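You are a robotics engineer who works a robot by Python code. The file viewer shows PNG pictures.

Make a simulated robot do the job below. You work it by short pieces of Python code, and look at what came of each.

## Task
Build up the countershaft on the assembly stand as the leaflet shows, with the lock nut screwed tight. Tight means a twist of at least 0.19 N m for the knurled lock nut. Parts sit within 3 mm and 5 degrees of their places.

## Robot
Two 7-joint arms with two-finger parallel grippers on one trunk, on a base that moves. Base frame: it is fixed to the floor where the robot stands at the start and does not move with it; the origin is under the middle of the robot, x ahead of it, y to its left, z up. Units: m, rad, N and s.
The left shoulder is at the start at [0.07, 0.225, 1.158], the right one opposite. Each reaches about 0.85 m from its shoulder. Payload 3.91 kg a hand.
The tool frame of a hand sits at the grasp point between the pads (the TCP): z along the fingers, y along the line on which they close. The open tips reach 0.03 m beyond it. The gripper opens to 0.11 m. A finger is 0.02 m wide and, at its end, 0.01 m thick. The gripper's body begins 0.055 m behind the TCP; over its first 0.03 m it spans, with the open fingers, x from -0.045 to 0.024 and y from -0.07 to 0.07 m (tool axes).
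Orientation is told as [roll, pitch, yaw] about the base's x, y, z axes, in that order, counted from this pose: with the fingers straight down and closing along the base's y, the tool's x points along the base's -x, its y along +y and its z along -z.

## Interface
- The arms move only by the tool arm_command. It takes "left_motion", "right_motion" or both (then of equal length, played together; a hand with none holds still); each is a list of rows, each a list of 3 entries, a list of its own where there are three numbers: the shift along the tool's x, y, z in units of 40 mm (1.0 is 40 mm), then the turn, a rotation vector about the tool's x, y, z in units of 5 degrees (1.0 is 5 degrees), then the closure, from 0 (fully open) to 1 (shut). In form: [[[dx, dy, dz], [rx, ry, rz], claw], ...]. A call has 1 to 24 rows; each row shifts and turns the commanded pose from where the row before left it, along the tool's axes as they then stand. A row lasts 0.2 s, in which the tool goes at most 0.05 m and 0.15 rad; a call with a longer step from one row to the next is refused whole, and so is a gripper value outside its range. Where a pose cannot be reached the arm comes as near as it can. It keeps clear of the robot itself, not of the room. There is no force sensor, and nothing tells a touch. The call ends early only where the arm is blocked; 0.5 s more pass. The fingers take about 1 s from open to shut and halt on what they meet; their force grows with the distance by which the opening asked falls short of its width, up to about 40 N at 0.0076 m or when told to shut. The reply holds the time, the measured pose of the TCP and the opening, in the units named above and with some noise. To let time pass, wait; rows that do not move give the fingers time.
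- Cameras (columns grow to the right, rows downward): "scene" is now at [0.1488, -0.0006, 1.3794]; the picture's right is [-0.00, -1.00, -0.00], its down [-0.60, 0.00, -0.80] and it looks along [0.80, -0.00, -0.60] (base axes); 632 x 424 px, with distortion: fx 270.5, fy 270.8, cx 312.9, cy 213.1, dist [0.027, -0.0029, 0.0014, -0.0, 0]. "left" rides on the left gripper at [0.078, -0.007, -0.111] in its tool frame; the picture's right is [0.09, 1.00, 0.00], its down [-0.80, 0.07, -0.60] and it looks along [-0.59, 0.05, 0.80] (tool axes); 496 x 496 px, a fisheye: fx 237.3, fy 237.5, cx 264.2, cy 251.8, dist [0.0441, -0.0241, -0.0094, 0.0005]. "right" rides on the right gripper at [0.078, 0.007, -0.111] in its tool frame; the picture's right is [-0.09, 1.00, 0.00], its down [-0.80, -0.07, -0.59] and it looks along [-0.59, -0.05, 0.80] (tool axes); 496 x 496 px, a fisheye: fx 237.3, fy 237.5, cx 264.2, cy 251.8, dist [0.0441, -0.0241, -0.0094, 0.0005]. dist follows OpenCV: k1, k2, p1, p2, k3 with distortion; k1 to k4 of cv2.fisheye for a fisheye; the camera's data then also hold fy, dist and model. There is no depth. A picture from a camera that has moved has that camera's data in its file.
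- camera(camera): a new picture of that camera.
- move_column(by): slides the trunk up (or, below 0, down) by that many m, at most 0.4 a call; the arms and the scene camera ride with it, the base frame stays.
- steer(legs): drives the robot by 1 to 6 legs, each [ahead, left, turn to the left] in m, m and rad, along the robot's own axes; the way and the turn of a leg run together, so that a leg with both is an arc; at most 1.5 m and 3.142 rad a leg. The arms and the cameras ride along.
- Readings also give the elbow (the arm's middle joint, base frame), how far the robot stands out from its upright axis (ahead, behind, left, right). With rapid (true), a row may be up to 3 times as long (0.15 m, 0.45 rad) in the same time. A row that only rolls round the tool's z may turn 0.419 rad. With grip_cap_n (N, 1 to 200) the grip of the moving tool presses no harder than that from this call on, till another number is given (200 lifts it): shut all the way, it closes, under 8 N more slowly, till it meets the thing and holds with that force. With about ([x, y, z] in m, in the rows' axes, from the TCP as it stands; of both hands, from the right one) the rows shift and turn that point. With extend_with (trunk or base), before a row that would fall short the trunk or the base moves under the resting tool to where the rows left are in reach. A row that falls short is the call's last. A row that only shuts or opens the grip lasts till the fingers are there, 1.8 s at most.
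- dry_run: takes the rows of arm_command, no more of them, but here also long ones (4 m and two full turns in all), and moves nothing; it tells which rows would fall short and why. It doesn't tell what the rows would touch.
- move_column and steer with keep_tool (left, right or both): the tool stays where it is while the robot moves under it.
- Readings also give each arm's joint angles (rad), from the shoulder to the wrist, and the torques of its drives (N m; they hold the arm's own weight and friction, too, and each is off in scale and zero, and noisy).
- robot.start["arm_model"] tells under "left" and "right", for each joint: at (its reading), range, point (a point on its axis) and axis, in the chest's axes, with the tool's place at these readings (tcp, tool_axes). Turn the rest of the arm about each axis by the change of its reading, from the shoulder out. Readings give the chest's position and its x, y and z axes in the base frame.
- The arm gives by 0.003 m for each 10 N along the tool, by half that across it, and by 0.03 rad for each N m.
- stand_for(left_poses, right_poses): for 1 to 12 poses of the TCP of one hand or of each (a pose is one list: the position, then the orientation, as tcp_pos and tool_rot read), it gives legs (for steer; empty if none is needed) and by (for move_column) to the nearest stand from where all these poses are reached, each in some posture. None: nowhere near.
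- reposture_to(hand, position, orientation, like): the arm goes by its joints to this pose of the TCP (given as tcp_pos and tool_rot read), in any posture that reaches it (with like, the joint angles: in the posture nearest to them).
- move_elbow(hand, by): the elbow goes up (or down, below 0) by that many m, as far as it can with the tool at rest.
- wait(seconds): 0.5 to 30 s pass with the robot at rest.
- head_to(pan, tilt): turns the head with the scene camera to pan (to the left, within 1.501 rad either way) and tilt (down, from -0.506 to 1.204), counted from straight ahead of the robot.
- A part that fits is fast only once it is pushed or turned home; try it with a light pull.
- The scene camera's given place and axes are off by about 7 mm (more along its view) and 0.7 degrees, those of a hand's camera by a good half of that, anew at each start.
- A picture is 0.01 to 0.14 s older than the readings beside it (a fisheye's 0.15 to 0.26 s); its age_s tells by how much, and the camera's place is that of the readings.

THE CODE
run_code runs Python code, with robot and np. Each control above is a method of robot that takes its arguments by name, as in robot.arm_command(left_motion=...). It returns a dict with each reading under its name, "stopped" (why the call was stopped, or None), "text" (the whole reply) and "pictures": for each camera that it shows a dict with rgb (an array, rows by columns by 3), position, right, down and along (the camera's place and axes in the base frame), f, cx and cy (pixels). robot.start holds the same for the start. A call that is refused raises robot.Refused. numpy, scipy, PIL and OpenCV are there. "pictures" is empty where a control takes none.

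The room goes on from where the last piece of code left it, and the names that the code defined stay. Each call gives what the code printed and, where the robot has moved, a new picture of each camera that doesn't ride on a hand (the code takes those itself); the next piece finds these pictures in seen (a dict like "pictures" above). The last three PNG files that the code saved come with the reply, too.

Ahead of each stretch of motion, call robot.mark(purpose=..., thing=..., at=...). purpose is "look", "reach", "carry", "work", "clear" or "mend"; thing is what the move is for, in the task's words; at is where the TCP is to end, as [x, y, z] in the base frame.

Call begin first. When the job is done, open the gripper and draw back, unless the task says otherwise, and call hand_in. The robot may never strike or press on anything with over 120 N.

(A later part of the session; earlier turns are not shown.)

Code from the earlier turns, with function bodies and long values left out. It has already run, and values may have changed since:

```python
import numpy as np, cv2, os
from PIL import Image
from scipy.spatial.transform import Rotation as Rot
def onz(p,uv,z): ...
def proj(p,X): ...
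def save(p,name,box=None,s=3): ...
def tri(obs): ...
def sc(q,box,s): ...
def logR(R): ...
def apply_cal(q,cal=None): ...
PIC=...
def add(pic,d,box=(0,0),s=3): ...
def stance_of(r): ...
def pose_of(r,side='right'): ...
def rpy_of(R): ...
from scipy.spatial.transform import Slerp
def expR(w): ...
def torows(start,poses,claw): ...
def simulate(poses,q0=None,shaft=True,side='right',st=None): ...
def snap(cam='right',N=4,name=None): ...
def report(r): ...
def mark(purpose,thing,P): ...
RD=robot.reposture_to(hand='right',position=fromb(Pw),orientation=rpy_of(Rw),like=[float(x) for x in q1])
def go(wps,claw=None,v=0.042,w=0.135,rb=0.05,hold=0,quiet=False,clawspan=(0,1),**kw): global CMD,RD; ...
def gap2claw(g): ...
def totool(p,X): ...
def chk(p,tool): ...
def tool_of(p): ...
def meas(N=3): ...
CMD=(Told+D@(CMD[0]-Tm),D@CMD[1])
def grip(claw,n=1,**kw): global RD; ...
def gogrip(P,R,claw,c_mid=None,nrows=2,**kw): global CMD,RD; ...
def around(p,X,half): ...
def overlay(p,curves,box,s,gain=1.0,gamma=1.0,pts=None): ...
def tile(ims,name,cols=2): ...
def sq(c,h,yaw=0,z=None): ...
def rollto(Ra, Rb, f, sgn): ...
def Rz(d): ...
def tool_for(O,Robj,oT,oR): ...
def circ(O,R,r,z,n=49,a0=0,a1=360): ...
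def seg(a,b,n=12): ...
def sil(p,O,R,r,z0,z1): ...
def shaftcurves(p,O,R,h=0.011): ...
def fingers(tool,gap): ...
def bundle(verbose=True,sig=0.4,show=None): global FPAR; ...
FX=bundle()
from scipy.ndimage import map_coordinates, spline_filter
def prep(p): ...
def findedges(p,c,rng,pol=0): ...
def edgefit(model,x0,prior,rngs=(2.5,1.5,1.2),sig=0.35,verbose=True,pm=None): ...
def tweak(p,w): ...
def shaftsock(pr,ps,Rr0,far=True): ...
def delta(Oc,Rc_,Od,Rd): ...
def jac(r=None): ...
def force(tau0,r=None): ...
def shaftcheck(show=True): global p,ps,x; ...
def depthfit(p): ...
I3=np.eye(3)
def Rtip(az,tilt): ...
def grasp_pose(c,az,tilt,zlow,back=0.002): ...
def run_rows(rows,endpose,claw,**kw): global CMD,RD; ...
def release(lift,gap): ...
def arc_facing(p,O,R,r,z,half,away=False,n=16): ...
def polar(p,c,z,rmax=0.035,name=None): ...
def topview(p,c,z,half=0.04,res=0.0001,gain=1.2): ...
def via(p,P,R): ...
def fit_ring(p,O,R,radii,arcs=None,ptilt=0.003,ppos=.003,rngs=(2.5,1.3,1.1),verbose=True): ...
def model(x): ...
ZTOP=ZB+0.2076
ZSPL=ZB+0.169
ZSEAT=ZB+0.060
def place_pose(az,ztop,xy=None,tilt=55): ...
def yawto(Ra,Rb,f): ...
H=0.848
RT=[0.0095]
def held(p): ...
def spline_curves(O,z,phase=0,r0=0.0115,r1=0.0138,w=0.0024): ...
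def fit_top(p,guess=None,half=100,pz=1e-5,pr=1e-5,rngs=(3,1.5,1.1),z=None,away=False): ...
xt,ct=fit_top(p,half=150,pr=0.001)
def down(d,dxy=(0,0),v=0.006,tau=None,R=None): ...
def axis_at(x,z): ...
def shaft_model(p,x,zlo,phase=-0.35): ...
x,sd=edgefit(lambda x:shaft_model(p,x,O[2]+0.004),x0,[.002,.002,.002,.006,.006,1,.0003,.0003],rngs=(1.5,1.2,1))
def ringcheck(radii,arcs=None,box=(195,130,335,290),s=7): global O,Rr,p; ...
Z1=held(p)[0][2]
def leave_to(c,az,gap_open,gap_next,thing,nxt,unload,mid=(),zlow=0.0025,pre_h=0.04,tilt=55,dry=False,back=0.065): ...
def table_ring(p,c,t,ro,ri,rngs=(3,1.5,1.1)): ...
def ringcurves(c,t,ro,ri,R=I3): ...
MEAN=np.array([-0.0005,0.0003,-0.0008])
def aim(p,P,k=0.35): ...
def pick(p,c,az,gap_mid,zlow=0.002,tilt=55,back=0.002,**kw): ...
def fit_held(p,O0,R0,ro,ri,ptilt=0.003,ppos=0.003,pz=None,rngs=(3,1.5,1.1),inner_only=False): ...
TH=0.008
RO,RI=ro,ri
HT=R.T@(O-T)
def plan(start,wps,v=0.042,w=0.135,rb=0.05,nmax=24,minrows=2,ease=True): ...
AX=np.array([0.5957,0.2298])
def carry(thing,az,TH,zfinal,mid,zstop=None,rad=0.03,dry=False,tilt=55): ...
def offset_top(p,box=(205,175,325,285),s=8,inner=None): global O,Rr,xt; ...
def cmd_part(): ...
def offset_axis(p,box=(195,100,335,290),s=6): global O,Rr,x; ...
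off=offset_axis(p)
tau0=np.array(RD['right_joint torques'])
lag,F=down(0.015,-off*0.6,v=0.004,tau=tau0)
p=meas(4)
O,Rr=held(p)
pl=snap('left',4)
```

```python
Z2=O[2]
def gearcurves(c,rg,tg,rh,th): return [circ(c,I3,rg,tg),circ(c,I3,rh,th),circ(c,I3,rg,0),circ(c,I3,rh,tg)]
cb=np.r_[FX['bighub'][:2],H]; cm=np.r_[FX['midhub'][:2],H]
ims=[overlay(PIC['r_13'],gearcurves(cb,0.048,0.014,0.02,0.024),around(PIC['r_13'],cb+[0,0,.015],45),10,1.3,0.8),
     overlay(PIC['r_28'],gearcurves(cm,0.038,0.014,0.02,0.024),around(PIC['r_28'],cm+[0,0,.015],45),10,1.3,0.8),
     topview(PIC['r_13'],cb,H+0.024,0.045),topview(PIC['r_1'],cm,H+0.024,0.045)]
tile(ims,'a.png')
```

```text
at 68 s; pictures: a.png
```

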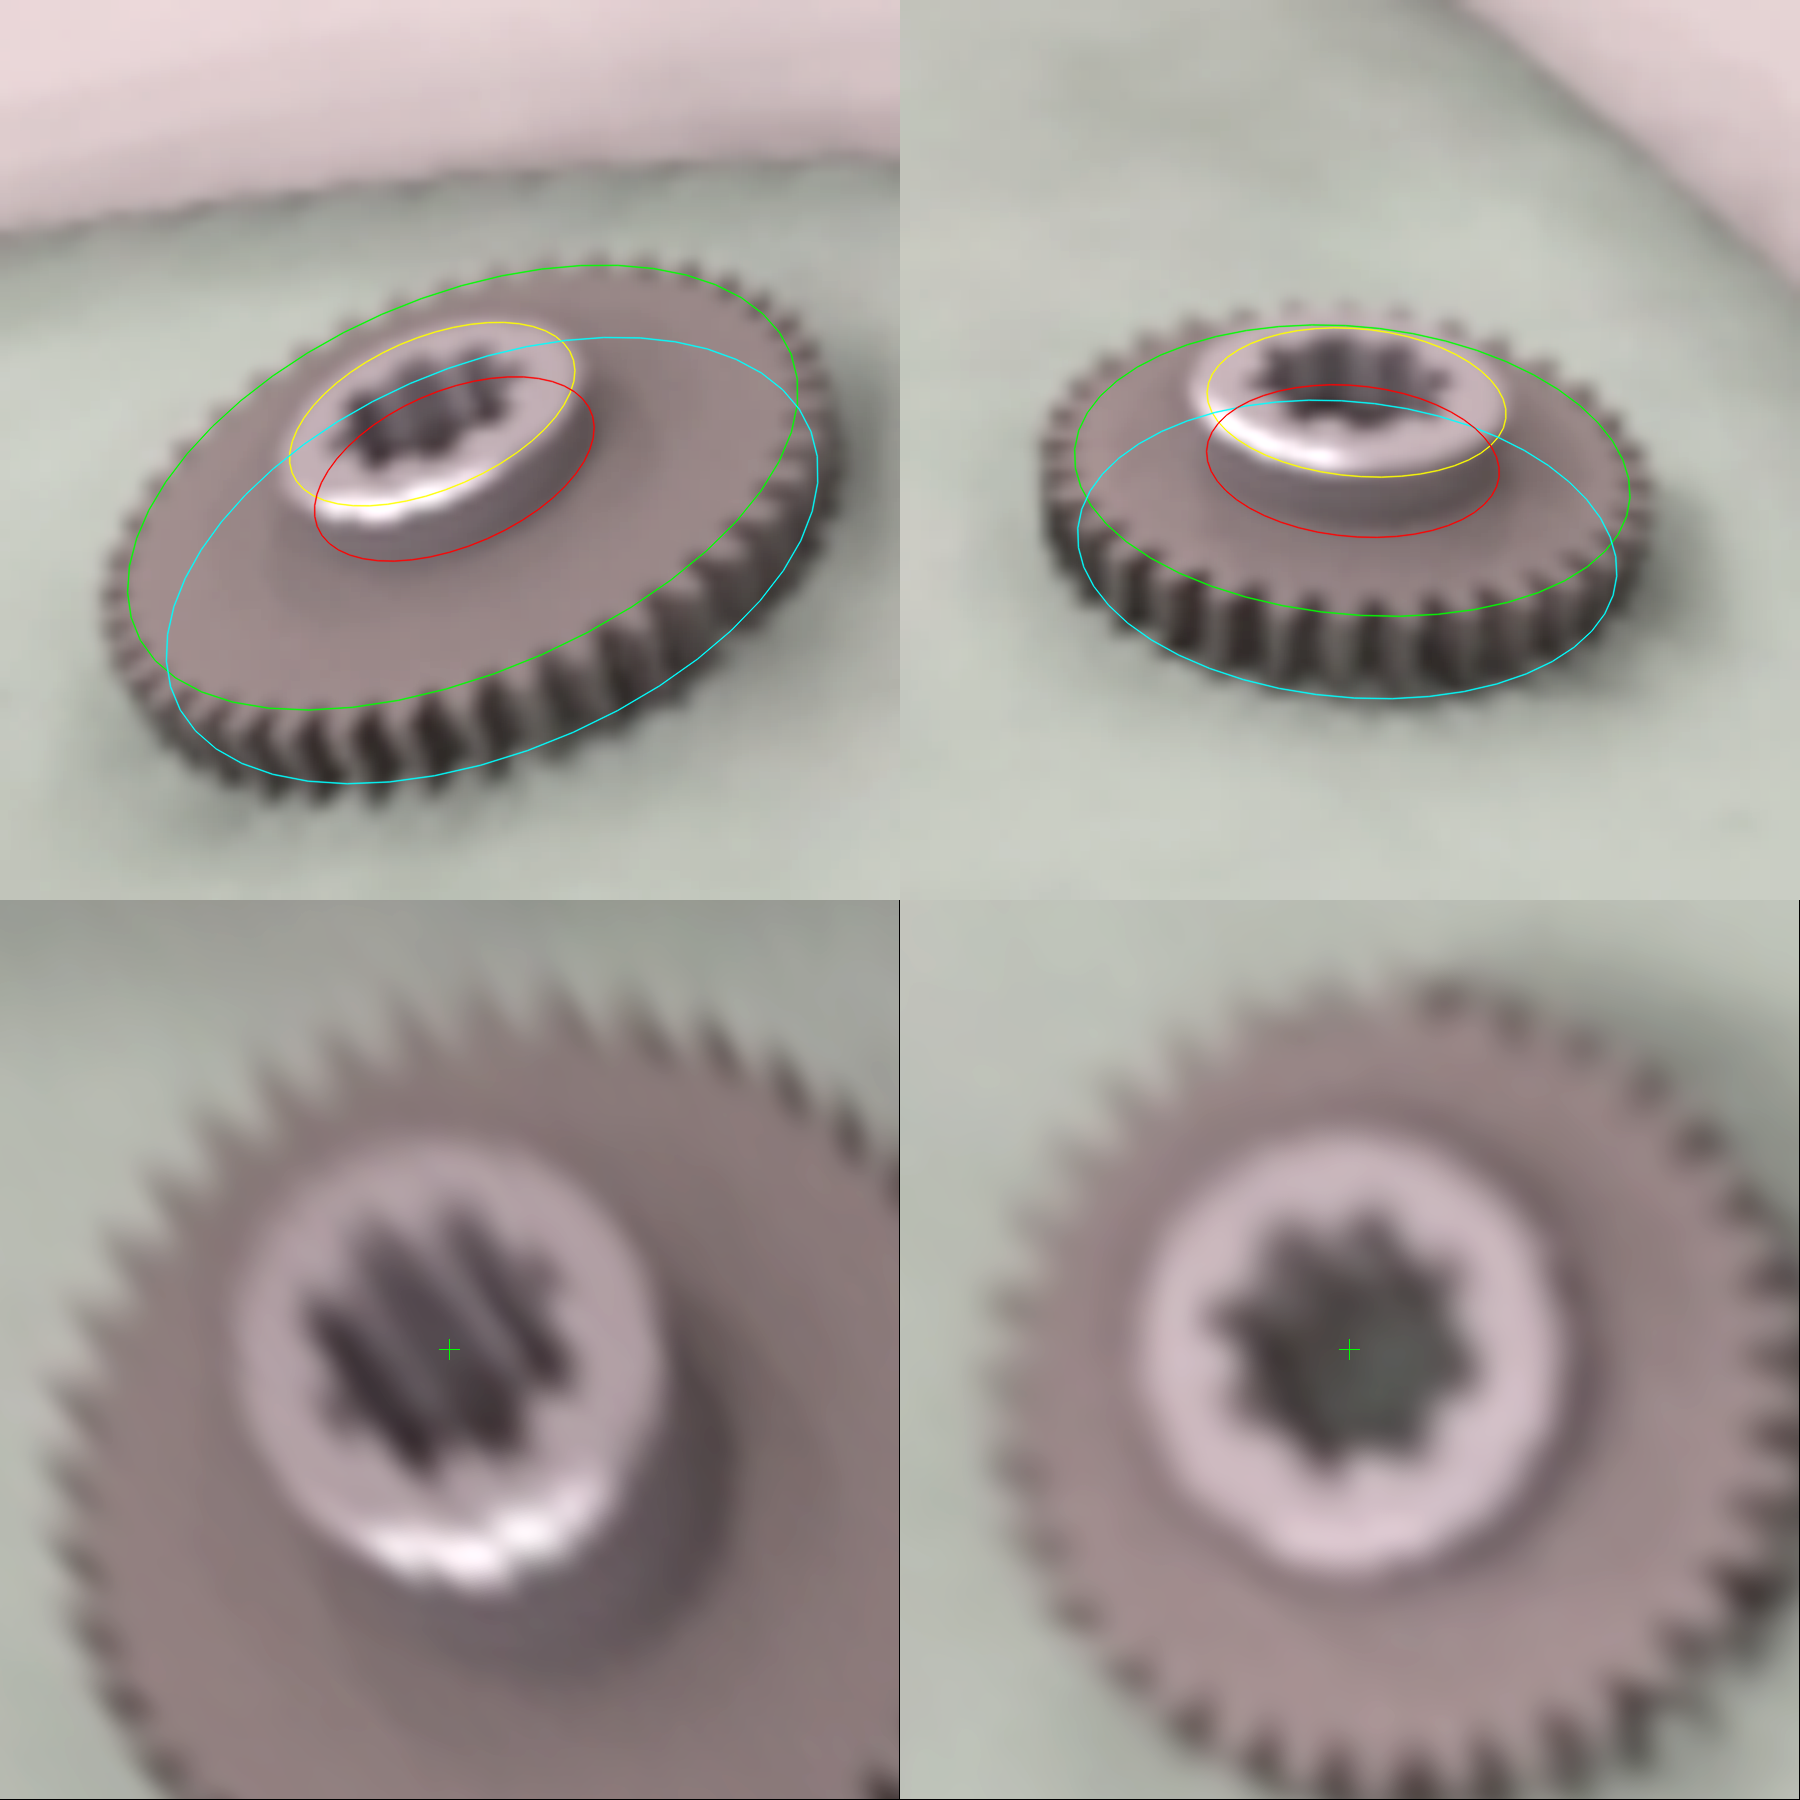

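```python
p=leave_to(cb,27,0.065,0.07,'brass spacer','big gear',0.005,mid=[((0.80,0.38,0.98),0.55)],zlow=0.016)
if p is not None: save(p,'r.png',s=3)
```

```text
rows 12 ik err 7.86220410708764e-09 clear leaflet/shaft/table [0.1915 0.0465 0.1501] finger-axis 0.03666474568203637 end q [ 0.3553  1.7084 -1.2087  1.3554  0.2099  0.102  -1.2901]
every row is in reach
t 68.7 stop None T [0.6125 0.2266 0.9402] z [-0.8132  0.0945 -0.5743] y [ 0.1174  0.9931 -0.0029] gap 0.0653 
 q [0.244, 1.758, -1.035, 2.122, 0.098, 0.164, -1.958] tau [6.72, 10.63, 5.98, 2.22, 1.51, 0.01, 0.09] elbow [1.0127 0.116  1.297 ] chest z 1.2581
 rows 2 err mm [ 0.8 -0.  -0.7] deg [-0.07 -0.02  0.26]
t 71.6 stop None T [0.8919 0.5193 0.9382] z [-0.3734  0.7304 -0.5719] y [ 0.8917  0.4527 -0.004 ] gap 0.0694 
 q [0.353, 1.724, -1.222, 1.37, 0.232, 0.098, -1.276] tau [5.97, 16.49, 6.15, -2.28, 1.72, -0.47, 0.09] elbow [1.0186 0.114  1.2851] chest z 1.2583
 rows 12 err mm [0.9 1.7 0.2] deg [ 0.    0.26 -0.08]
r_35 true T [0.8893 0.5197 0.9381] vs cmd mm [-1.7  2.2  0.1] deg [-0.05  0.39 -0.07]
at 72 s; pictures: scene, r.png
```

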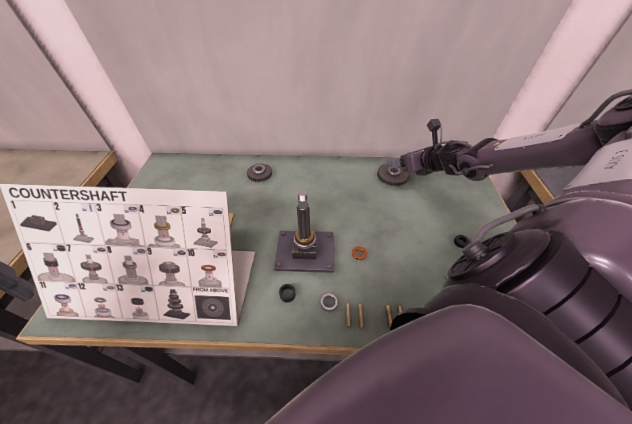

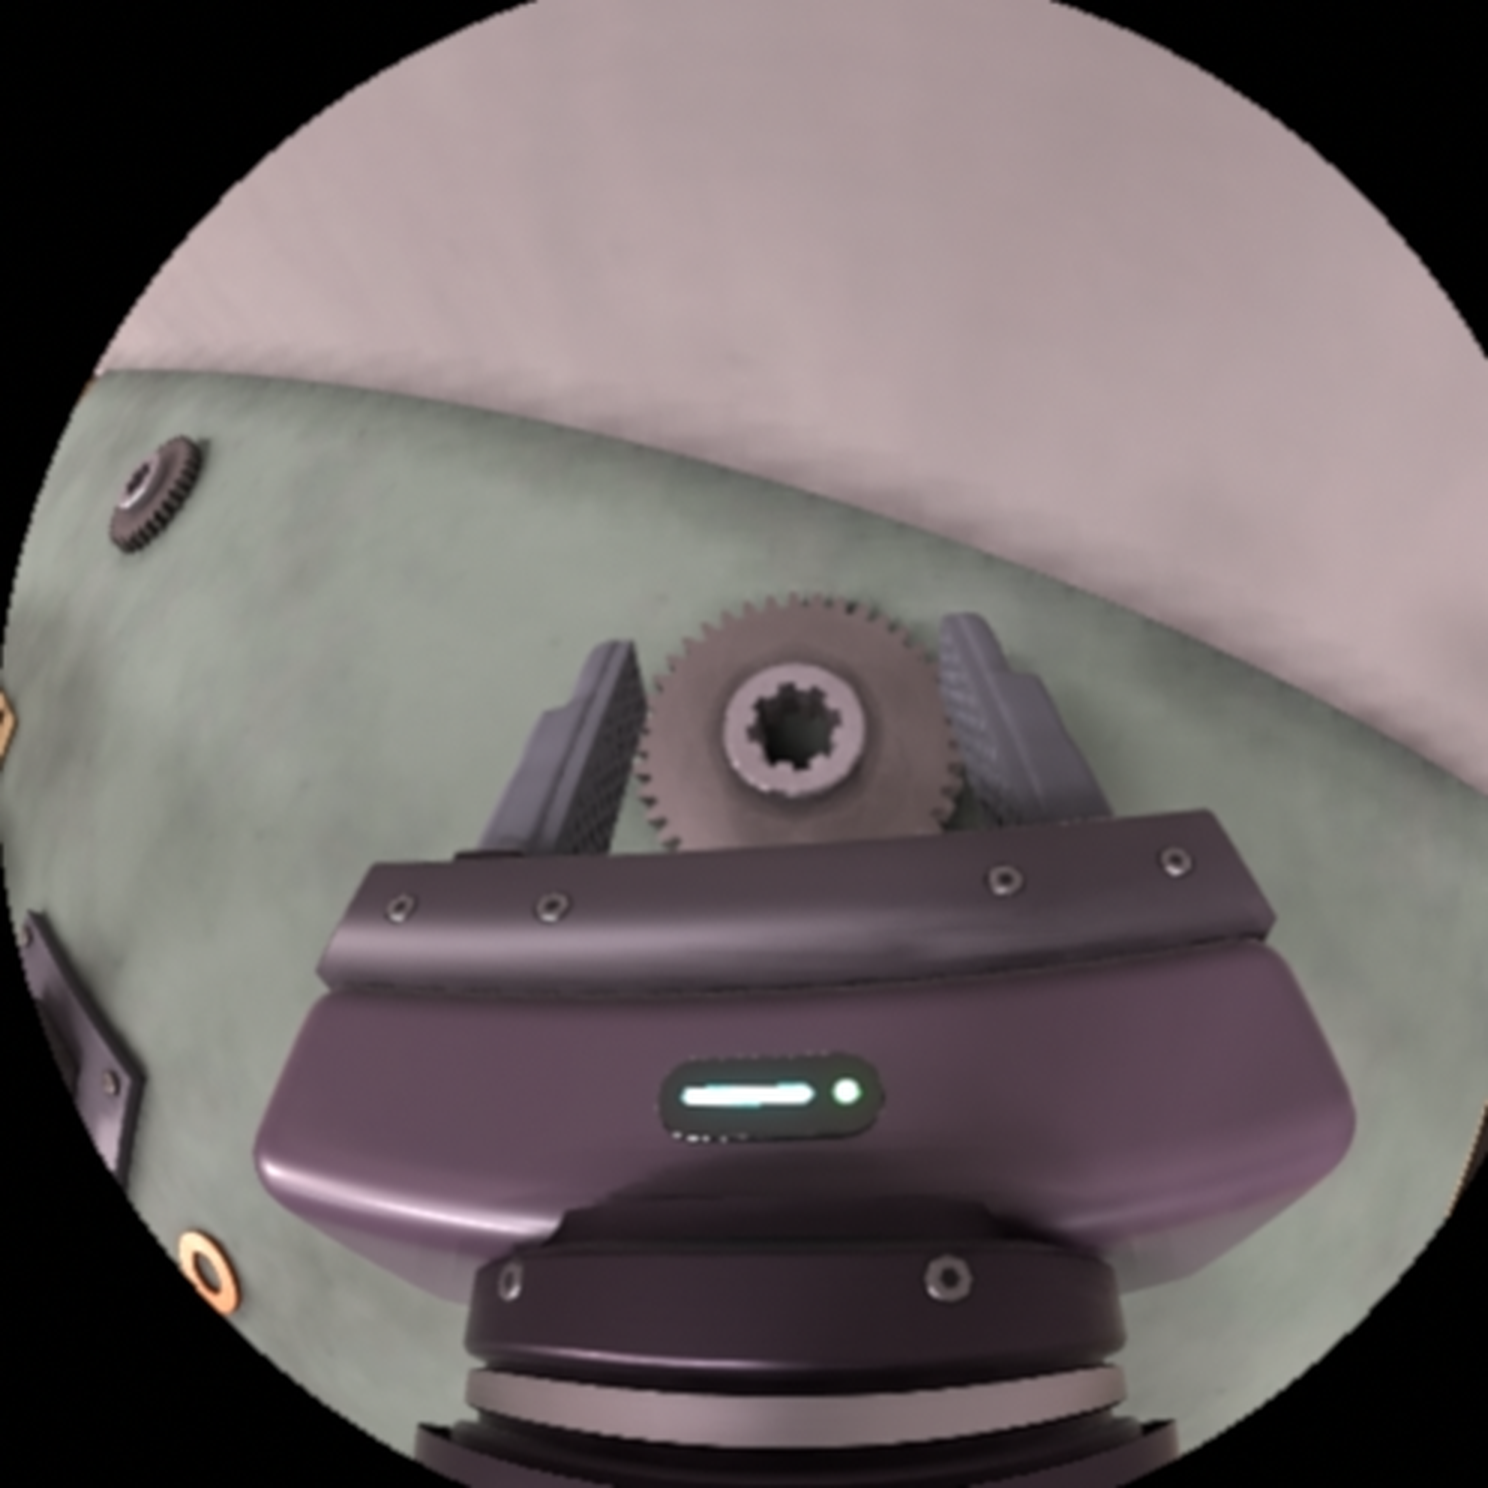

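```python
def phase_of(p,O,R,rs=(0.0124,0.0129,0.0134),mask=None):
    a=np.arange(0,360,1.0); v=0
    for r in rs:
        uv=proj(p,O+np.c_[r*np.cos(np.radians(a)),r*np.sin(np.radians(a)),0*a]@R.T); v=v+sum(map_coordinates(ch,[uv[:,1],uv[:,0]],order=3,prefilter=False) for ch in prep(p))
    from scipy.ndimage import uniform_filter1d
    m=uniform_filter1d(v,45,mode='wrap'); d=(v-m); d=d/np.sqrt(uniform_filter1d(d*d,45,mode='wrap'))
    z=-(d*np.exp(8j*np.radians(a))); ph=np.degrees(np.angle(z.sum()))/8
    return ph,np.round([np.degrees(np.angle(np.roll(z,-int(ph+45*k-22))[:45].sum()))/8 for k in range(8)],1)
def fit_hub(p,O0,R0,rh=None,pz=1e-5,ptilt=1e-4,rngs=(3,1.5,1.1)):
    def model(x): return [(p,arc_facing(p,x[:3],expR([x[4],x[5],0])@R0,x[3],0,150,True,40))]
    x,sd=edgefit(model,np.r_[O0,rh or 0.0215,0,0],[.003,.003,pz,1e-5 if rh else .002,ptilt,ptilt],rngs=rngs); return x
g=onz(p,[sc((795,730),(0,0),3)],H+0.024)
x=fit_hub(p,g,I3); print(x)
print(tri([(p,proj(p,x[:3])),(PIC['r_13'],proj(PIC['r_13'],cb+[-0.0003,0.0,0.024]))]))
print(phase_of(p,x[:3],I3))
cb=np.r_[x[:2],H]
tile([overlay(p,gearcurves(cb,0.052,0.014,x[3],0.024),around(p,x[:3],60),7,1.2,0.9),topview(p,cb,H+0.024,0.03,0.00007)],'a.png')
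```

```text
res -0.00/0.14(40)
[ 0.875   0.5433  0.872   0.0211  0.     -0.    ]
(array([0.8756, 0.5443, 0.8709]), [array([ 1.2, -0.3]), array([-0.8,  0.3])])
(np.float64(-11.514745081418665), array([-11. ,  -9.8, -10.2, -12.7, -13.9, -14. , -10.2, -10.1]))
at 72 s; pictures: a.png
```

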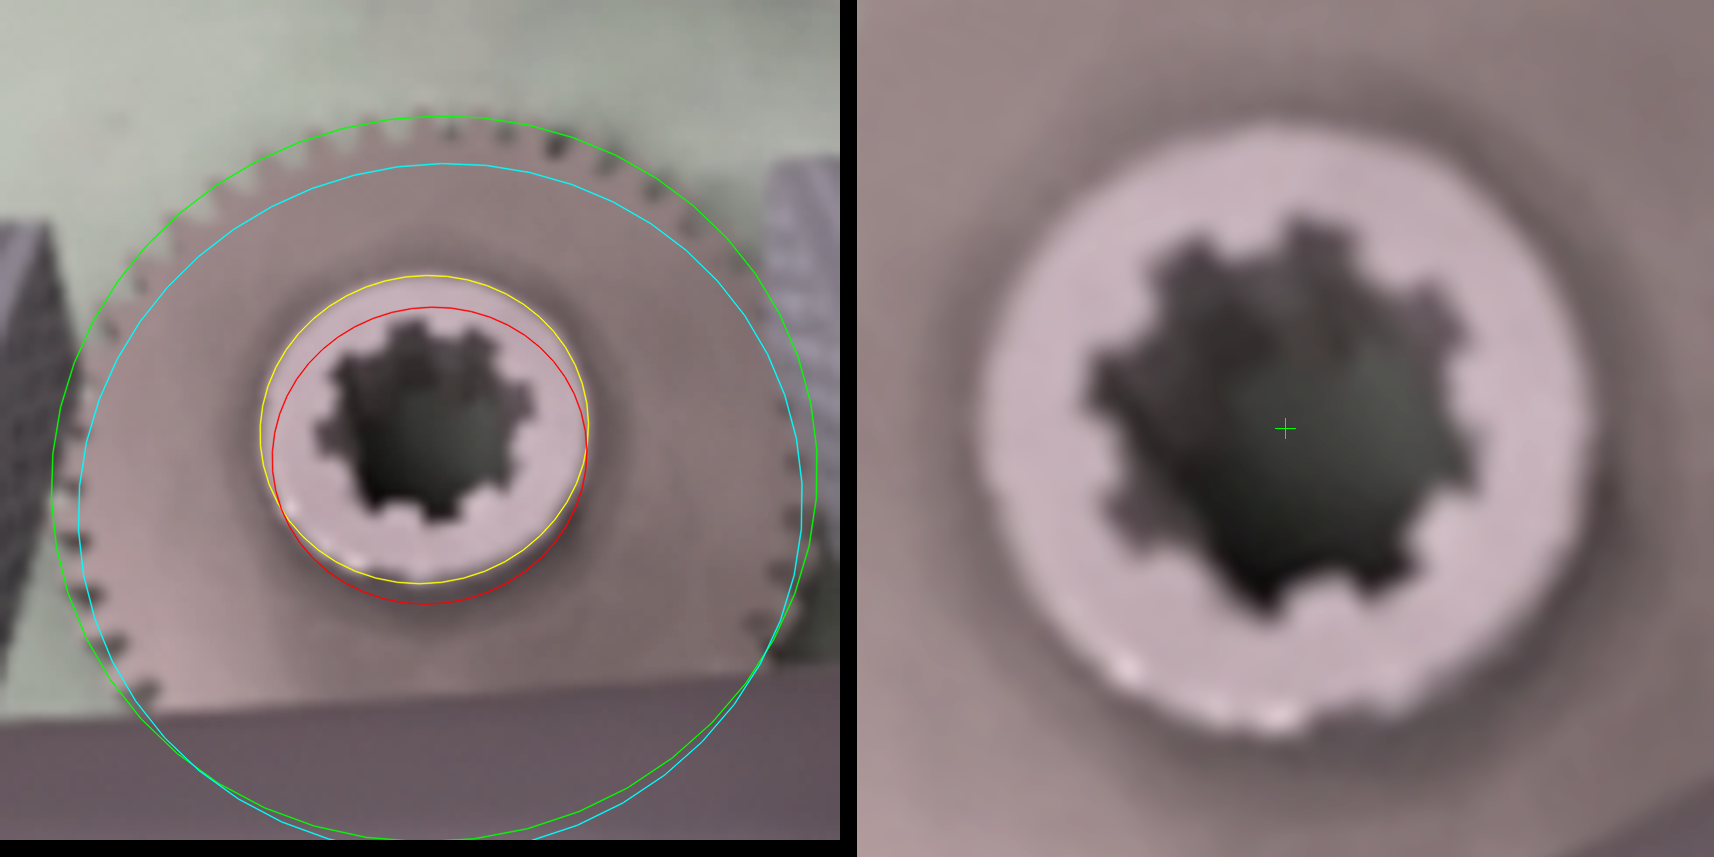

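```python
p=pick(p,cb,27,0.056,zlow=0.0150)
x=fit_hub(p,cb+[0,0,0.024],I3,rh=0.0211,pz=0.001); print(x); O=x[:3]; ph=phase_of(p,O,I3); print(ph)
T,R=p['tool']; HT=R.T@(O-T); HR=R.T@Rz(ph[0]); print(HT)
def bore(O,R): return O+(spline_curves([0,0],0,0,0.0115,0.0143,0.0028))@R.T
Image.fromarray(overlay(p,[circ(O,I3,0.0211,0),bore(O,Rz(ph[0]))],(185,165,345,295),11)).save('a.png')
```

```text
t 73.6 stop None T [0.8827 0.5287 0.8892] z [-0.3695  0.7305 -0.5743] y [ 0.8925  0.451  -0.0006] gap 0.0415 
 q [0.34, 1.567, -1.204, 1.229, 0.232, 0.101, -1.333] tau [6.56, 14.13, 5.55, -0.91, 1.39, 0.0, 0.08] elbow [1.0082 0.1234 1.2417] chest z 1.2583
 rows 5 err mm [-0.9  1.3  0.3] deg [-0.06  0.01 -0.19]
F [ 2.7 -1.3  3.   0.1  0.1 -0. ]
r_36 true T [0.8831 0.529  0.8895] vs cmd mm [-0.4  1.7  0.6] deg [-0.14 -0.03 -0.12]
res -0.02/0.26(40)
[ 0.8752  0.5446  0.8693  0.0211 -0.     -0.    ]
(np.float64(-10.795949104454087), array([-11.4, -10.7, -10.8, -11.5, -11.4, -11. ,  -8.9, -10.8]))
[-0.0064  0.      0.0259]
at 74 s; pictures: scene, a.png
```

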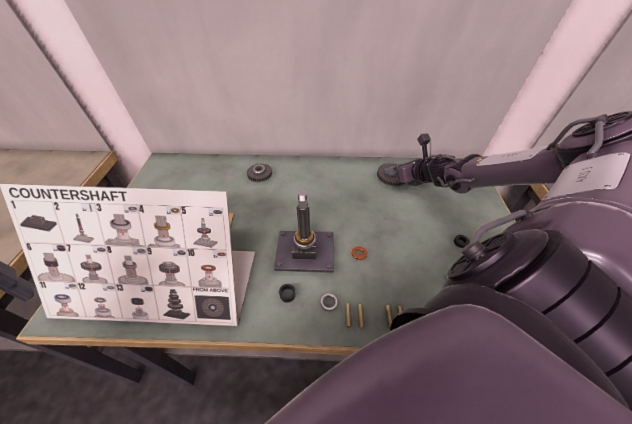

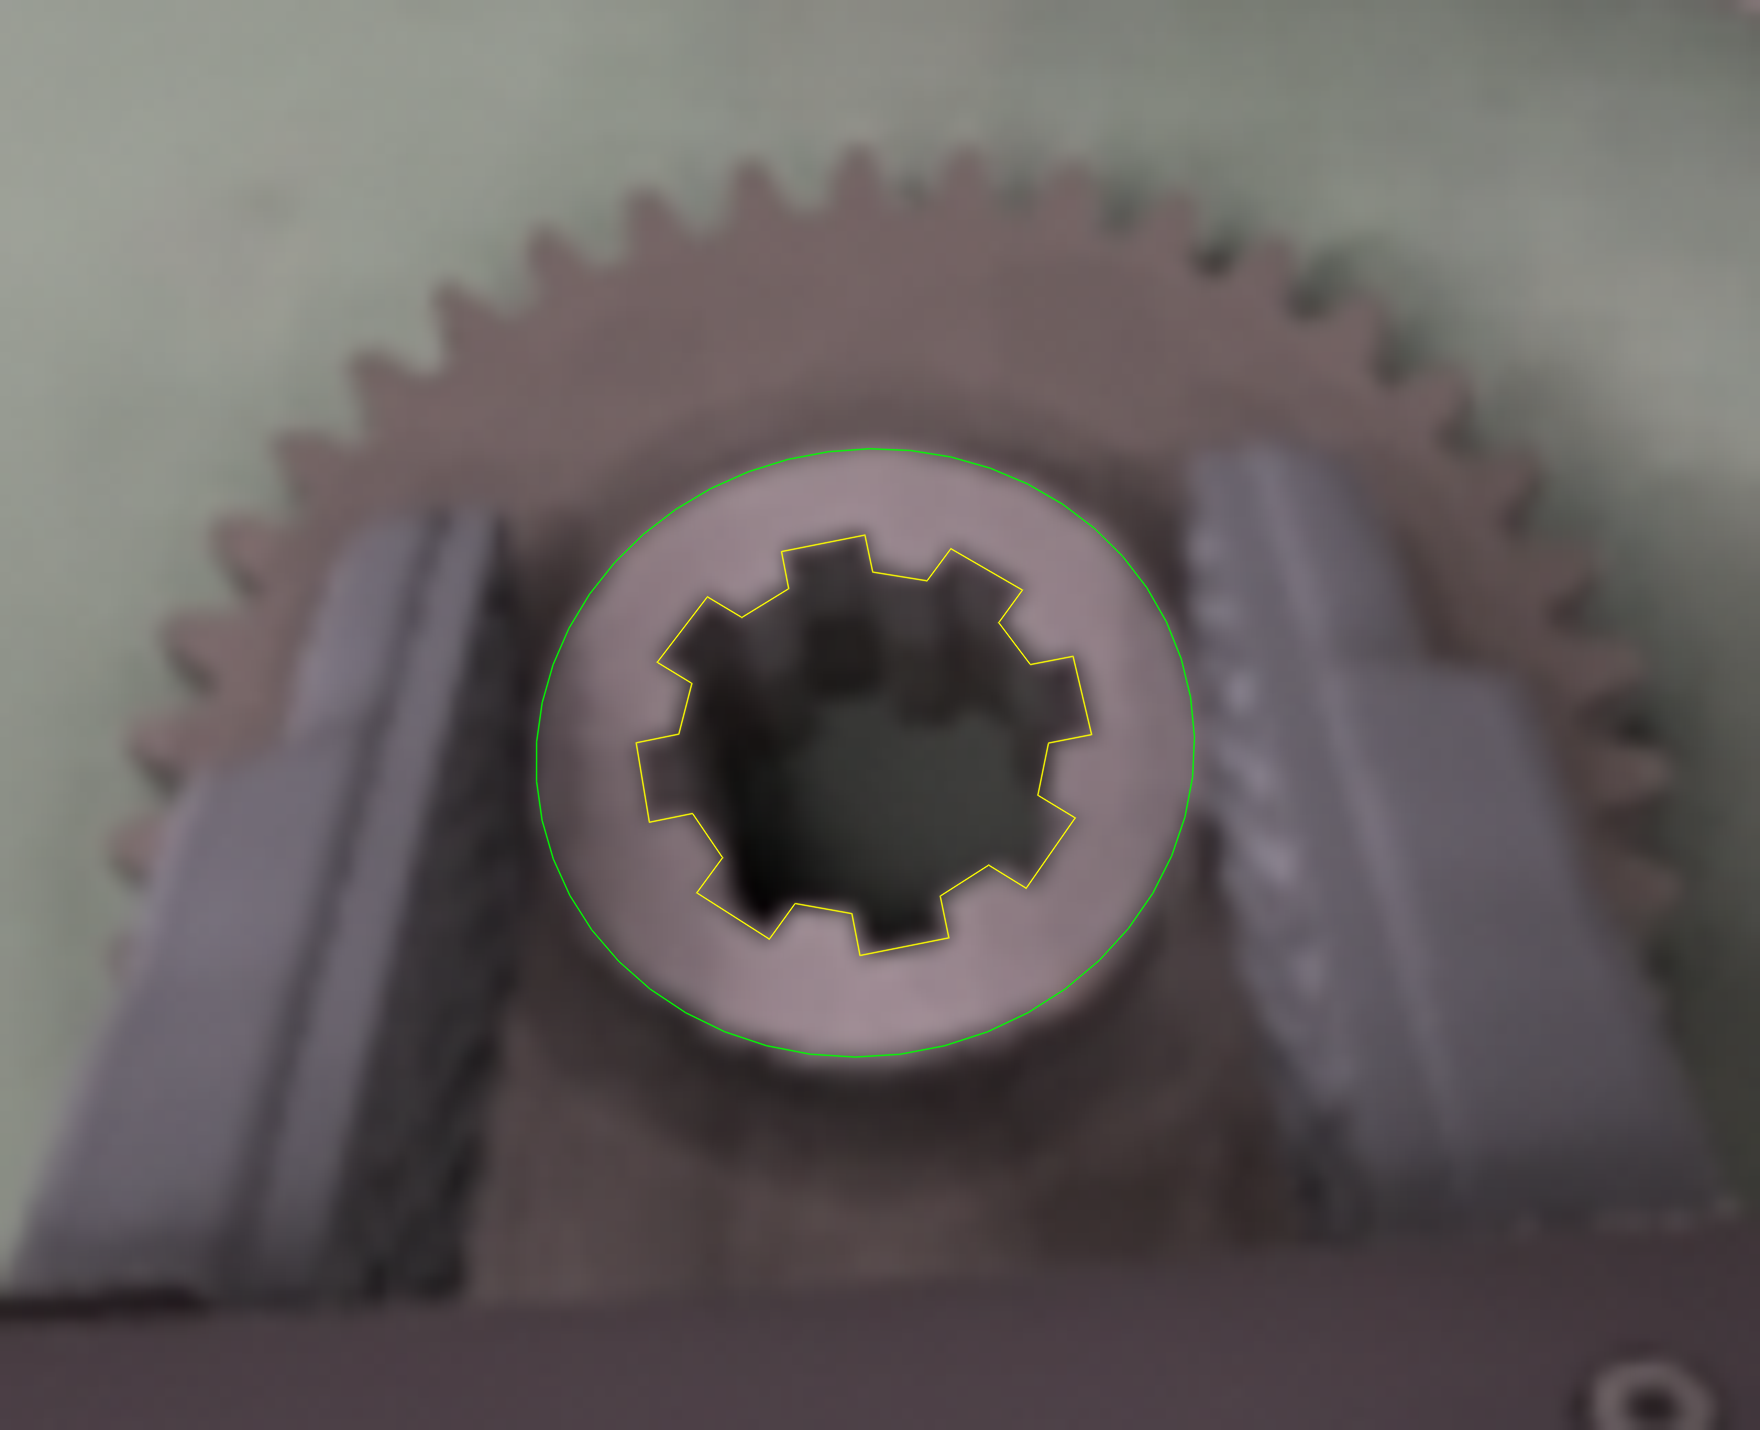

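```python
mark('carry','big gear',place_pose(83,Z2+0.024)[0])
t0=np.array(RD['right_joint torques'])
go([(CMD[0]+[0,0,0.025],CMD[1])],v=0.012); print(force(t0))
p=meas(4); O,Rr=held(p)
x=fit_hub(p,O,I3,rh=0.0211,pz=0.002); print('slip',(x[:3]-O)*1e3,phase_of(p,x[:3],I3))
tile([overlay(p,[circ(O,I3,0.0211,0),bore(O,Rr)],(185,165,345,295),6),overlay(PIC['r_36'],[],(185,165,345,295),6)],'a.png')
```

```text
t 75.4 stop None T [0.8827 0.5265 0.9138] z [-0.368   0.7254 -0.5817] y [ 0.8922  0.4517 -0.0012] gap 0.0415 
 q [0.347, 1.644, -1.192, 1.307, 0.202, 0.093, -1.314] tau [9.54, 19.61, 9.34, -3.01, 3.37, -0.77, 0.08] elbow [1.0107 0.1213 1.2635] chest z 1.2576
 rows 4 err mm [-0.8 -0.8 -0.1] deg [-0.54 -0.2  -0.15]
[ -1.6847   0.9987 -10.5939  -0.1262   0.0319   0.1188]
r_37 true T [0.883  0.5278 0.9141] vs cmd mm [-0.5  0.5  0.2] deg [-0.45 -0.11 -0.23]
res 0.00/0.24(40)
slip [-0.2146  0.6144 -1.2125] (np.float64(-10.854263346425642), array([-11.7, -11.2, -10.2, -11.2, -11.8, -10.3,  -9.1, -11.4]))
at 75 s; pictures: scene, a.png
```

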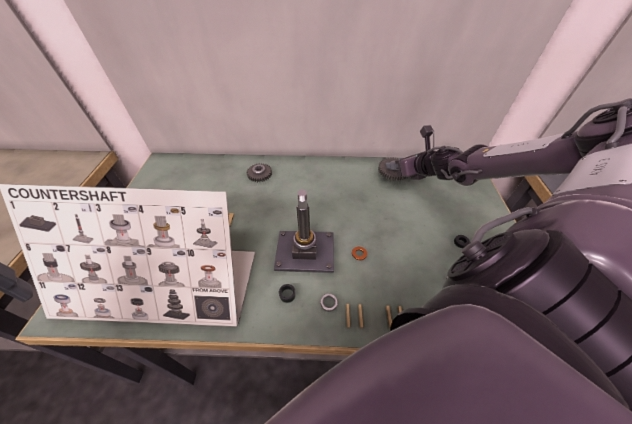

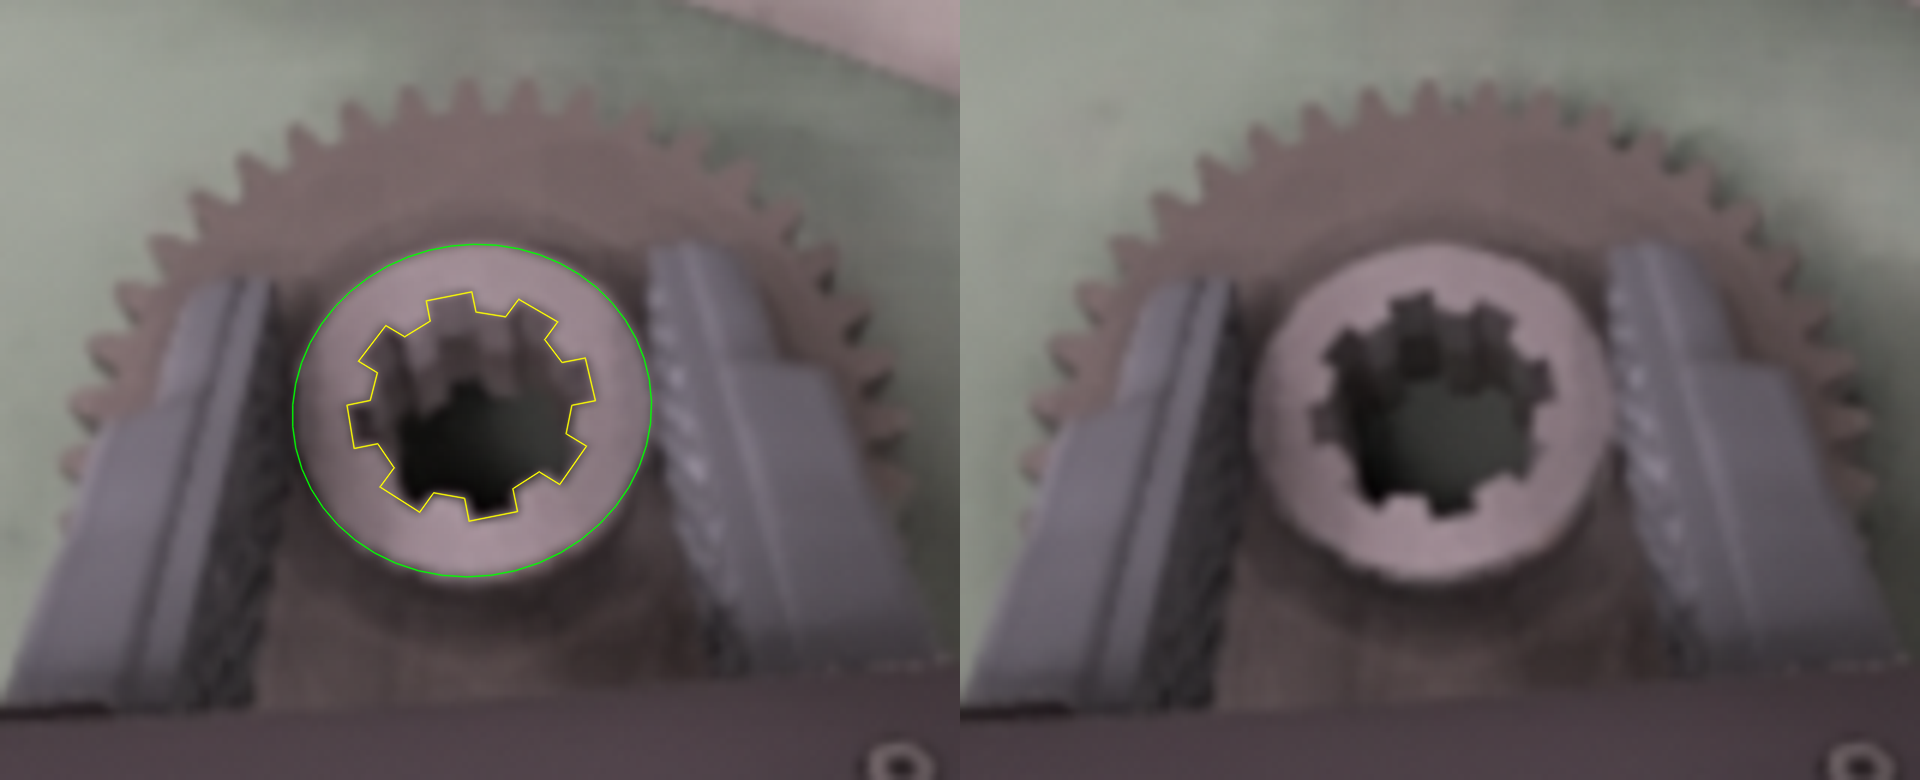

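```python
PH=-0.6; TH=0.024
T,R=PIC['r_36']['tool']; o=PIC['r_36']['position']; O=T+R@HT; O=o+(O-o)*(0.8712-o[2])/(O[2]-o[2]); HT=R.T@(O-T); print(HT)
def az_for_phase(az0,tilt=55):
    R=place_pose(az0,1,tilt=tilt)[1]@HR; ph=np.degrees(np.arctan2(R[1,0],R[0,0])); return az0+((PH-ph+22.5)%45-22.5)
az=az_for_phase(83); print(az)
def carry_above(thing,az,TH,zfinal,mid,gapz=0.008,rad=0.052,lift=0.03,dry=False,tilt=55,v=0.04):
    Pe,Rp=place_pose(az,ZTOP+TH+gapz,tilt=tilt); Pe=Pe-MEAN; Pa=Pe+[0,0,0.016]
    wps=[(CMD[0]+[0,0,lift],CMD[1])]+[(np.array(m[0]),yawto(CMD[1],Rp,m[1])) for m in mid]+[(Pa,Rp,0.034,0.008),(Pe,Rp,0.008)]
    poses=plan(CMD,wps,v=v); sim=simulate(poses)
    pc=np.array([T+R@HT for T,R in poses]); dist=np.linalg.norm(pc[:,:2]-AX,axis=1); low=pc[:,2]-TH<ZTOP+0.012
    print('rows',len(poses),'ik err',sim[:,0].max(),'clear',sim[:,1:4].min(0),'end q',sim[-1,4:]); print('dist/height',np.round(np.c_[dist,pc[:,2]-TH-ZTOP].T,3))
    ok=not(low&(dist>0.003)&(dist<rad+0.035)).any()
    t=robot.dry_run(right_motion=torows(CMD,poses,1)[:24])['text']; print(t,ok)
    if dry or not ok or 'every row' not in t or sim[:,1:4].min()<0.005: return None
    mark('carry',thing,place_pose(az,zfinal,tilt=tilt)[0]); go(wps,v=v); return meas(4)
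p=carry_above('big gear',az,TH,Z2+TH,[((0.76,0.37,1.125),0.6)])
if p is not None:
    ps=snap('scene',8); O,Rr=held(p); print(O,Rr[:,2],phase_of(p,O,Rz(0)@expR(np.cross([0,0,1],Rr[:,2]))))
    tile([overlay(p,[circ(O,Rr,0.0208,0),bore(O,Rr),circ(np.r_[AX,ZTOP],I3,0.0098,0)],(215,195,315,285),9,1.3,0.8),overlay(p,[],(215,195,315,285),9,1.3,0.8),
          overlay(ps,[circ(O,Rr,0.0208,0),circ(O,Rr,0.052,-0.01),circ(O,Rr,0.052,-0.024)]+sil(ps,np.r_[AX,0],I3,0.0138,0.95,ZSPL),(262,150,347,235),10,1.2,0.8),overlay(ps,[],(262,150,347,235),10,1.2,0.8)],'a.png')
```

```text
[-0.0054  0.0001  0.0242]
82.07693372878418
rows 17 ik err 1.5750946733332478e-08 clear [0.1832 0.0798 0.1453] end q [ 0.4417  2.2334 -0.8028  2.3572  0.0222  0.3221 -1.4985]
dist/height [[ 0.42   0.398  0.368  0.338  0.308  0.278  0.248  0.216  0.184  0.151  0.117  0.083  0.049  0.018  0.002  0.001  0.001]
 [-0.177 -0.148 -0.121 -0.095 -0.069 -0.043 -0.018  0.002  0.014  0.018  0.019  0.021  0.022  0.023  0.02   0.013  0.009]]
every row is in reach True
t 79.2 stop None T [0.6135 0.2263 1.1214] z [-0.8112  0.1142 -0.5735] y [ 0.141   0.99   -0.0023] gap 0.0413 
 q [0.412, 2.283, -0.817, 2.363, 0.091, 0.337, -1.485] tau [7.5, 8.81, 7.64, -2.67, 3.47, -0.37, 0.08] elbow [1.0127 0.0244 1.4313] chest z 1.2581
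 rows 17 err mm [ 0.8 -0.8  2.2] deg [-0.07  0.15 -0.18]
r_38 true T [0.6142 0.2274 1.1204] vs cmd mm [1.5 0.4 1.2] deg [-0.26  0.14 -0.15]
[0.5977 0.2298 1.1022] [0.0025 0.0046 1.    ] (np.float64(-0.42745751600708387), array([-0.7,  1.6, -0.5, -1.1, -1.7, -1.5, -0.3,  2.1]))
at 79 s; pictures: scene, a.png
```

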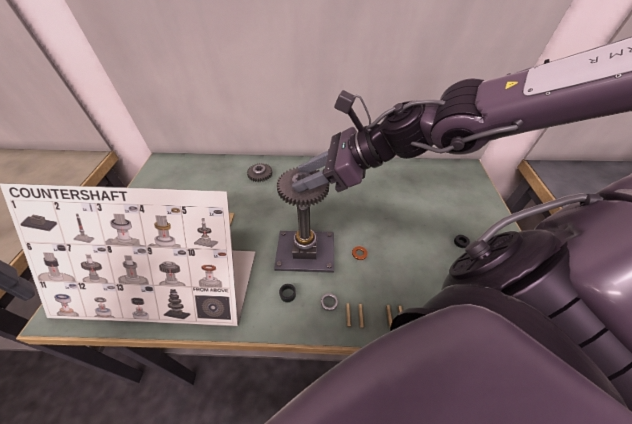

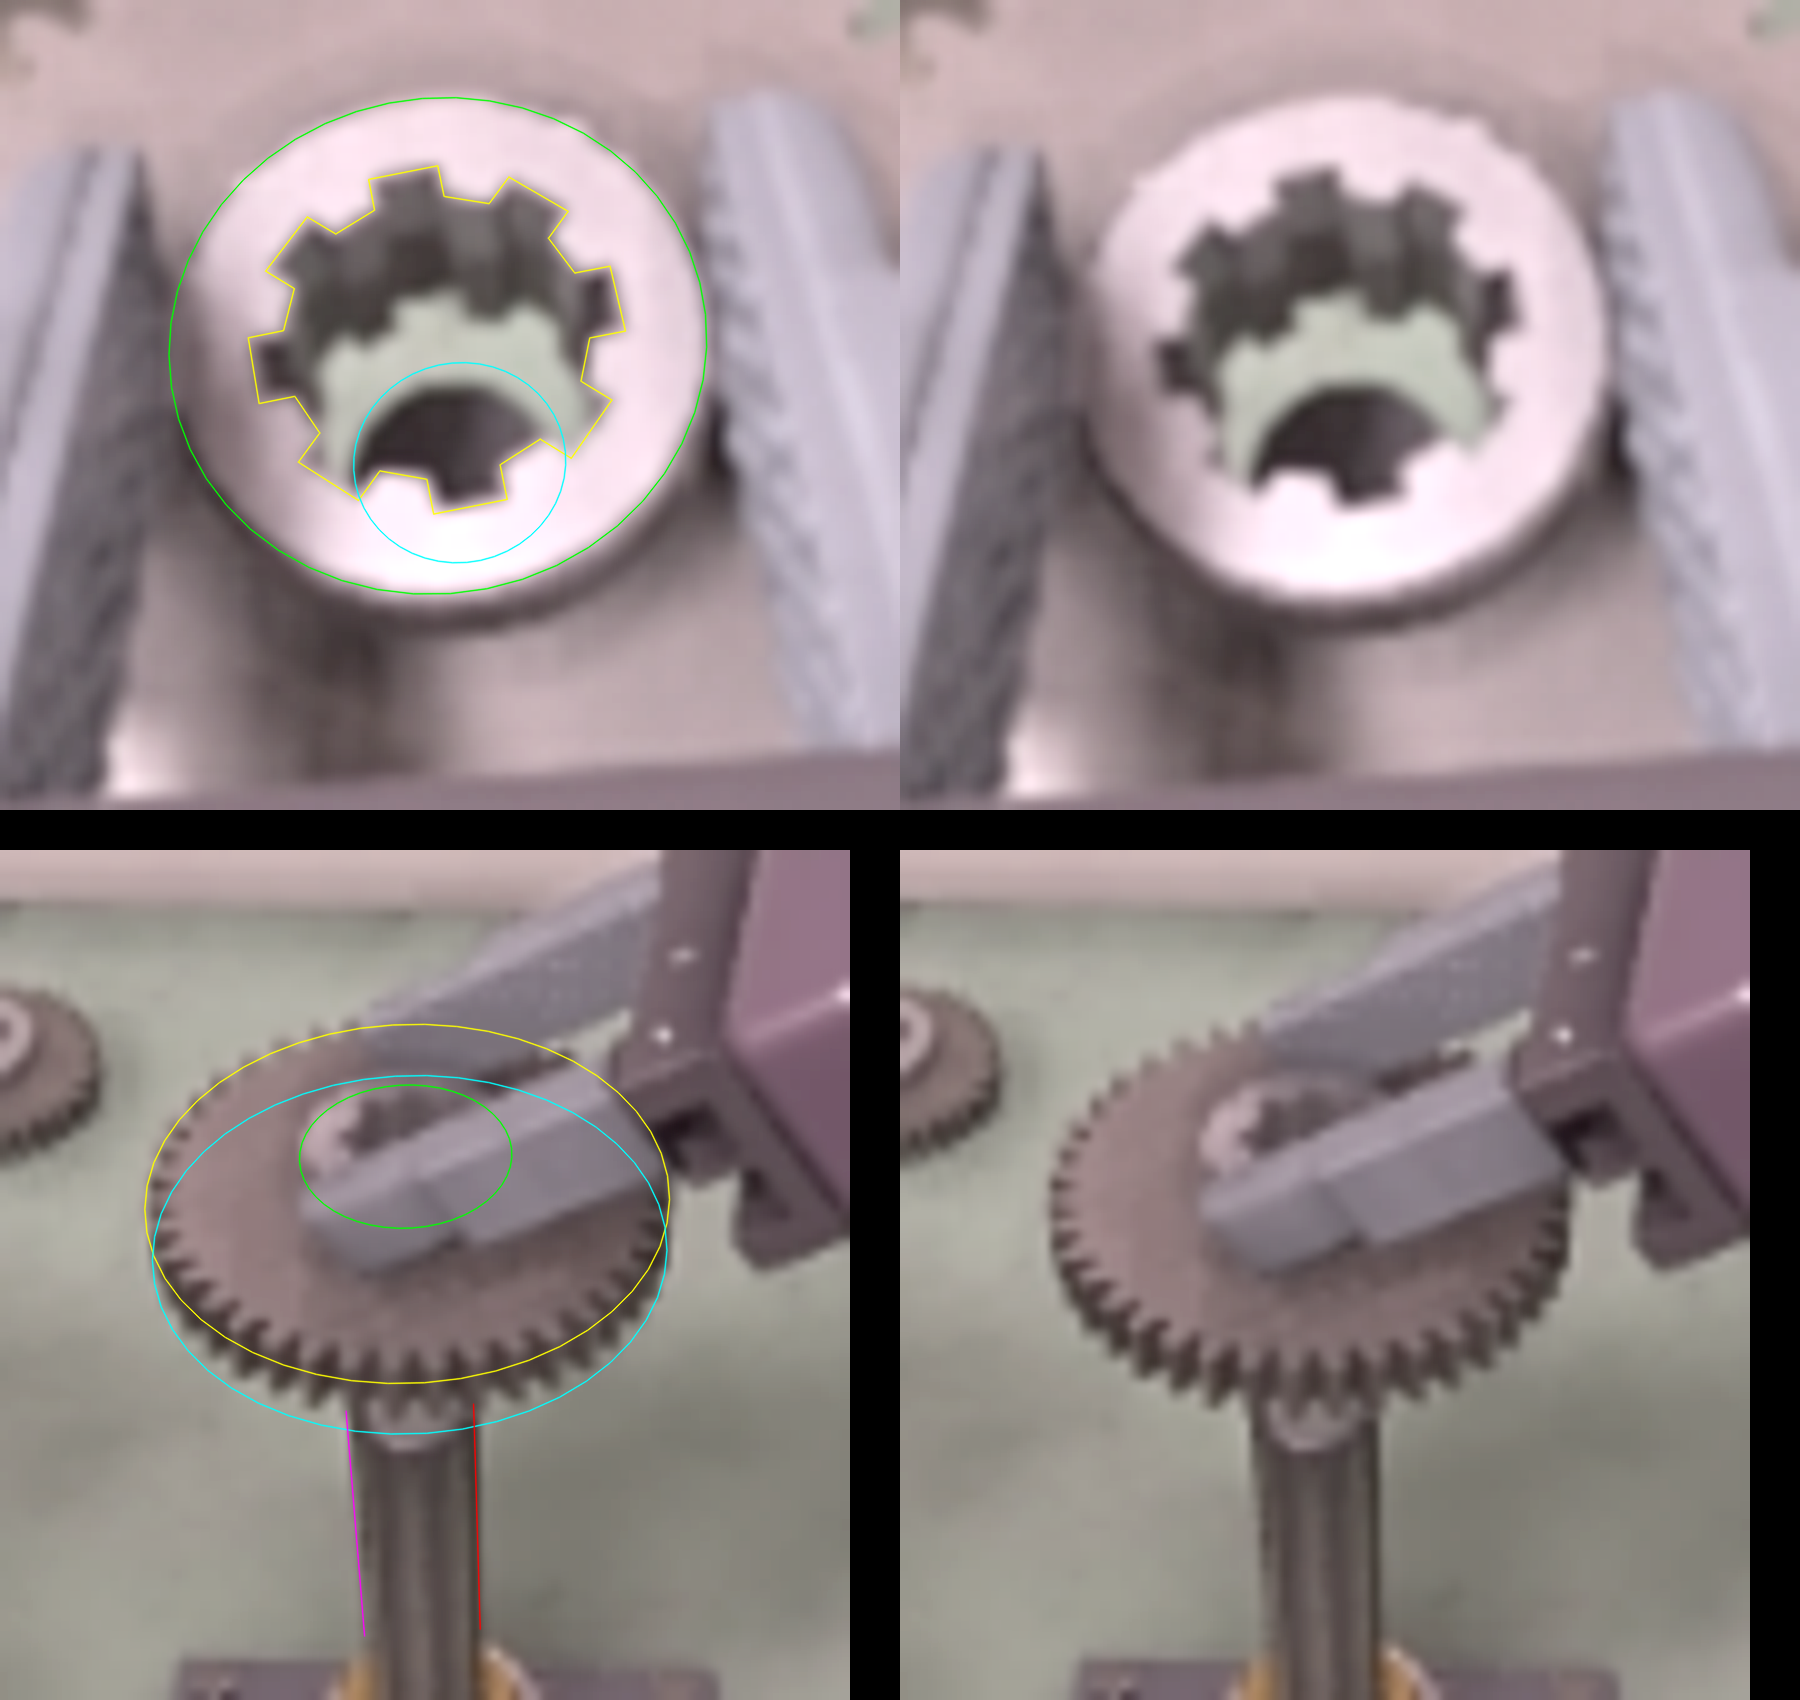

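```python
def bore_edges(p,O,R,z,ks,r0=0.0115,r1=0.0141,w=0.0026):
    E=[]
    for k in ks:
        Rk=R@Rz(45*k); E.append((p,O+seg([r1,-w*.5,z],[r1,w*.5,z],4)@Rk.T))
        E.append((p,circ(O,Rk,r0,z,4,18,27)))
        for s in(1,-1): E.append((p,O+seg([r0+0.0007,s*w,z],[r1-0.0009,s*w,z],3)@Rk.T))
    return E
def far_ks(p,O,R,n=1):
    c=(p['position']-O)@R; k0=int(round((np.degrees(np.arctan2(c[1],c[0]))+180)/45)); return range(k0-n,k0+n+1)
def model(x):
    R=Rr@Rz(x[2]); Oo=O+[x[0],x[1],0]
    return bore_edges(p,Oo,R,0,range(8),x[4],x[5],x[6])+bore_edges(p,Oo,R,-x[3],far_ks(p,O,Rr),x[4],x[5],x[6])
x,sd=edgefit(model,[0,0,0,0.021,0.0115,0.0141,0.0026],[.001,.001,2,.003,.0005,.0005,.0005],rngs=(1.5,1.2,1),verbose=False); print(x,sd)
xt,ct=fit_top(p,guess=[0.598,0.229,ZTOP],half=70,away=True); print(xt,'gear - shaft',(O[:2]+x[:2]-xt[:2])*1e3)
def smodel(y):
    Oo=O+[y[0],0,y[1]]
    return [(ps,circ(Oo,Rr,y[2],-0.012,10,165,200)),(ps,circ(Oo,Rr,y[2],-0.016,8,-15,10))]+[(ps,c) for c in sil(ps,np.r_[AX[0]+y[3],AX[1],0],I3,0.0137,0.975,ZSPL-0.005)]
y,sd=edgefit(smodel,[0,0.002,0.0515,0],[.002,1e-5,.001,.002],rngs=(1.5,1)); print(y,'scene: gear - shaft u',(O[0]+y[0]-AX[0]-y[3])*1e3)
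tile([overlay(p,[e[1] for e in model(x)]+[ct],(225,200,305,275),11,1.2,0.8),overlay(ps,[e[1] for e in smodel(y)],(262,150,347,235),10,1.2,0.8)],'a.png')
```

```text
[-0.      0.0001  0.0047  0.0238  0.0118  0.0141  0.0027] [0.     0.     0.1579 0.0002 0.     0.     0.    ]
res -0.02/0.14(24)
[0.598  0.229  1.0681 0.01  ] gear - shaft [-0.3166  0.913 ]
res 0.04/0.39(7) 0.02/0.25(7) 0.12/0.15(12) -0.13/0.19(12)
[-0.001   0.002   0.0532  0.0008] scene: gear - shaft u 0.21642674184763824
at 79 s; pictures: a.png
```

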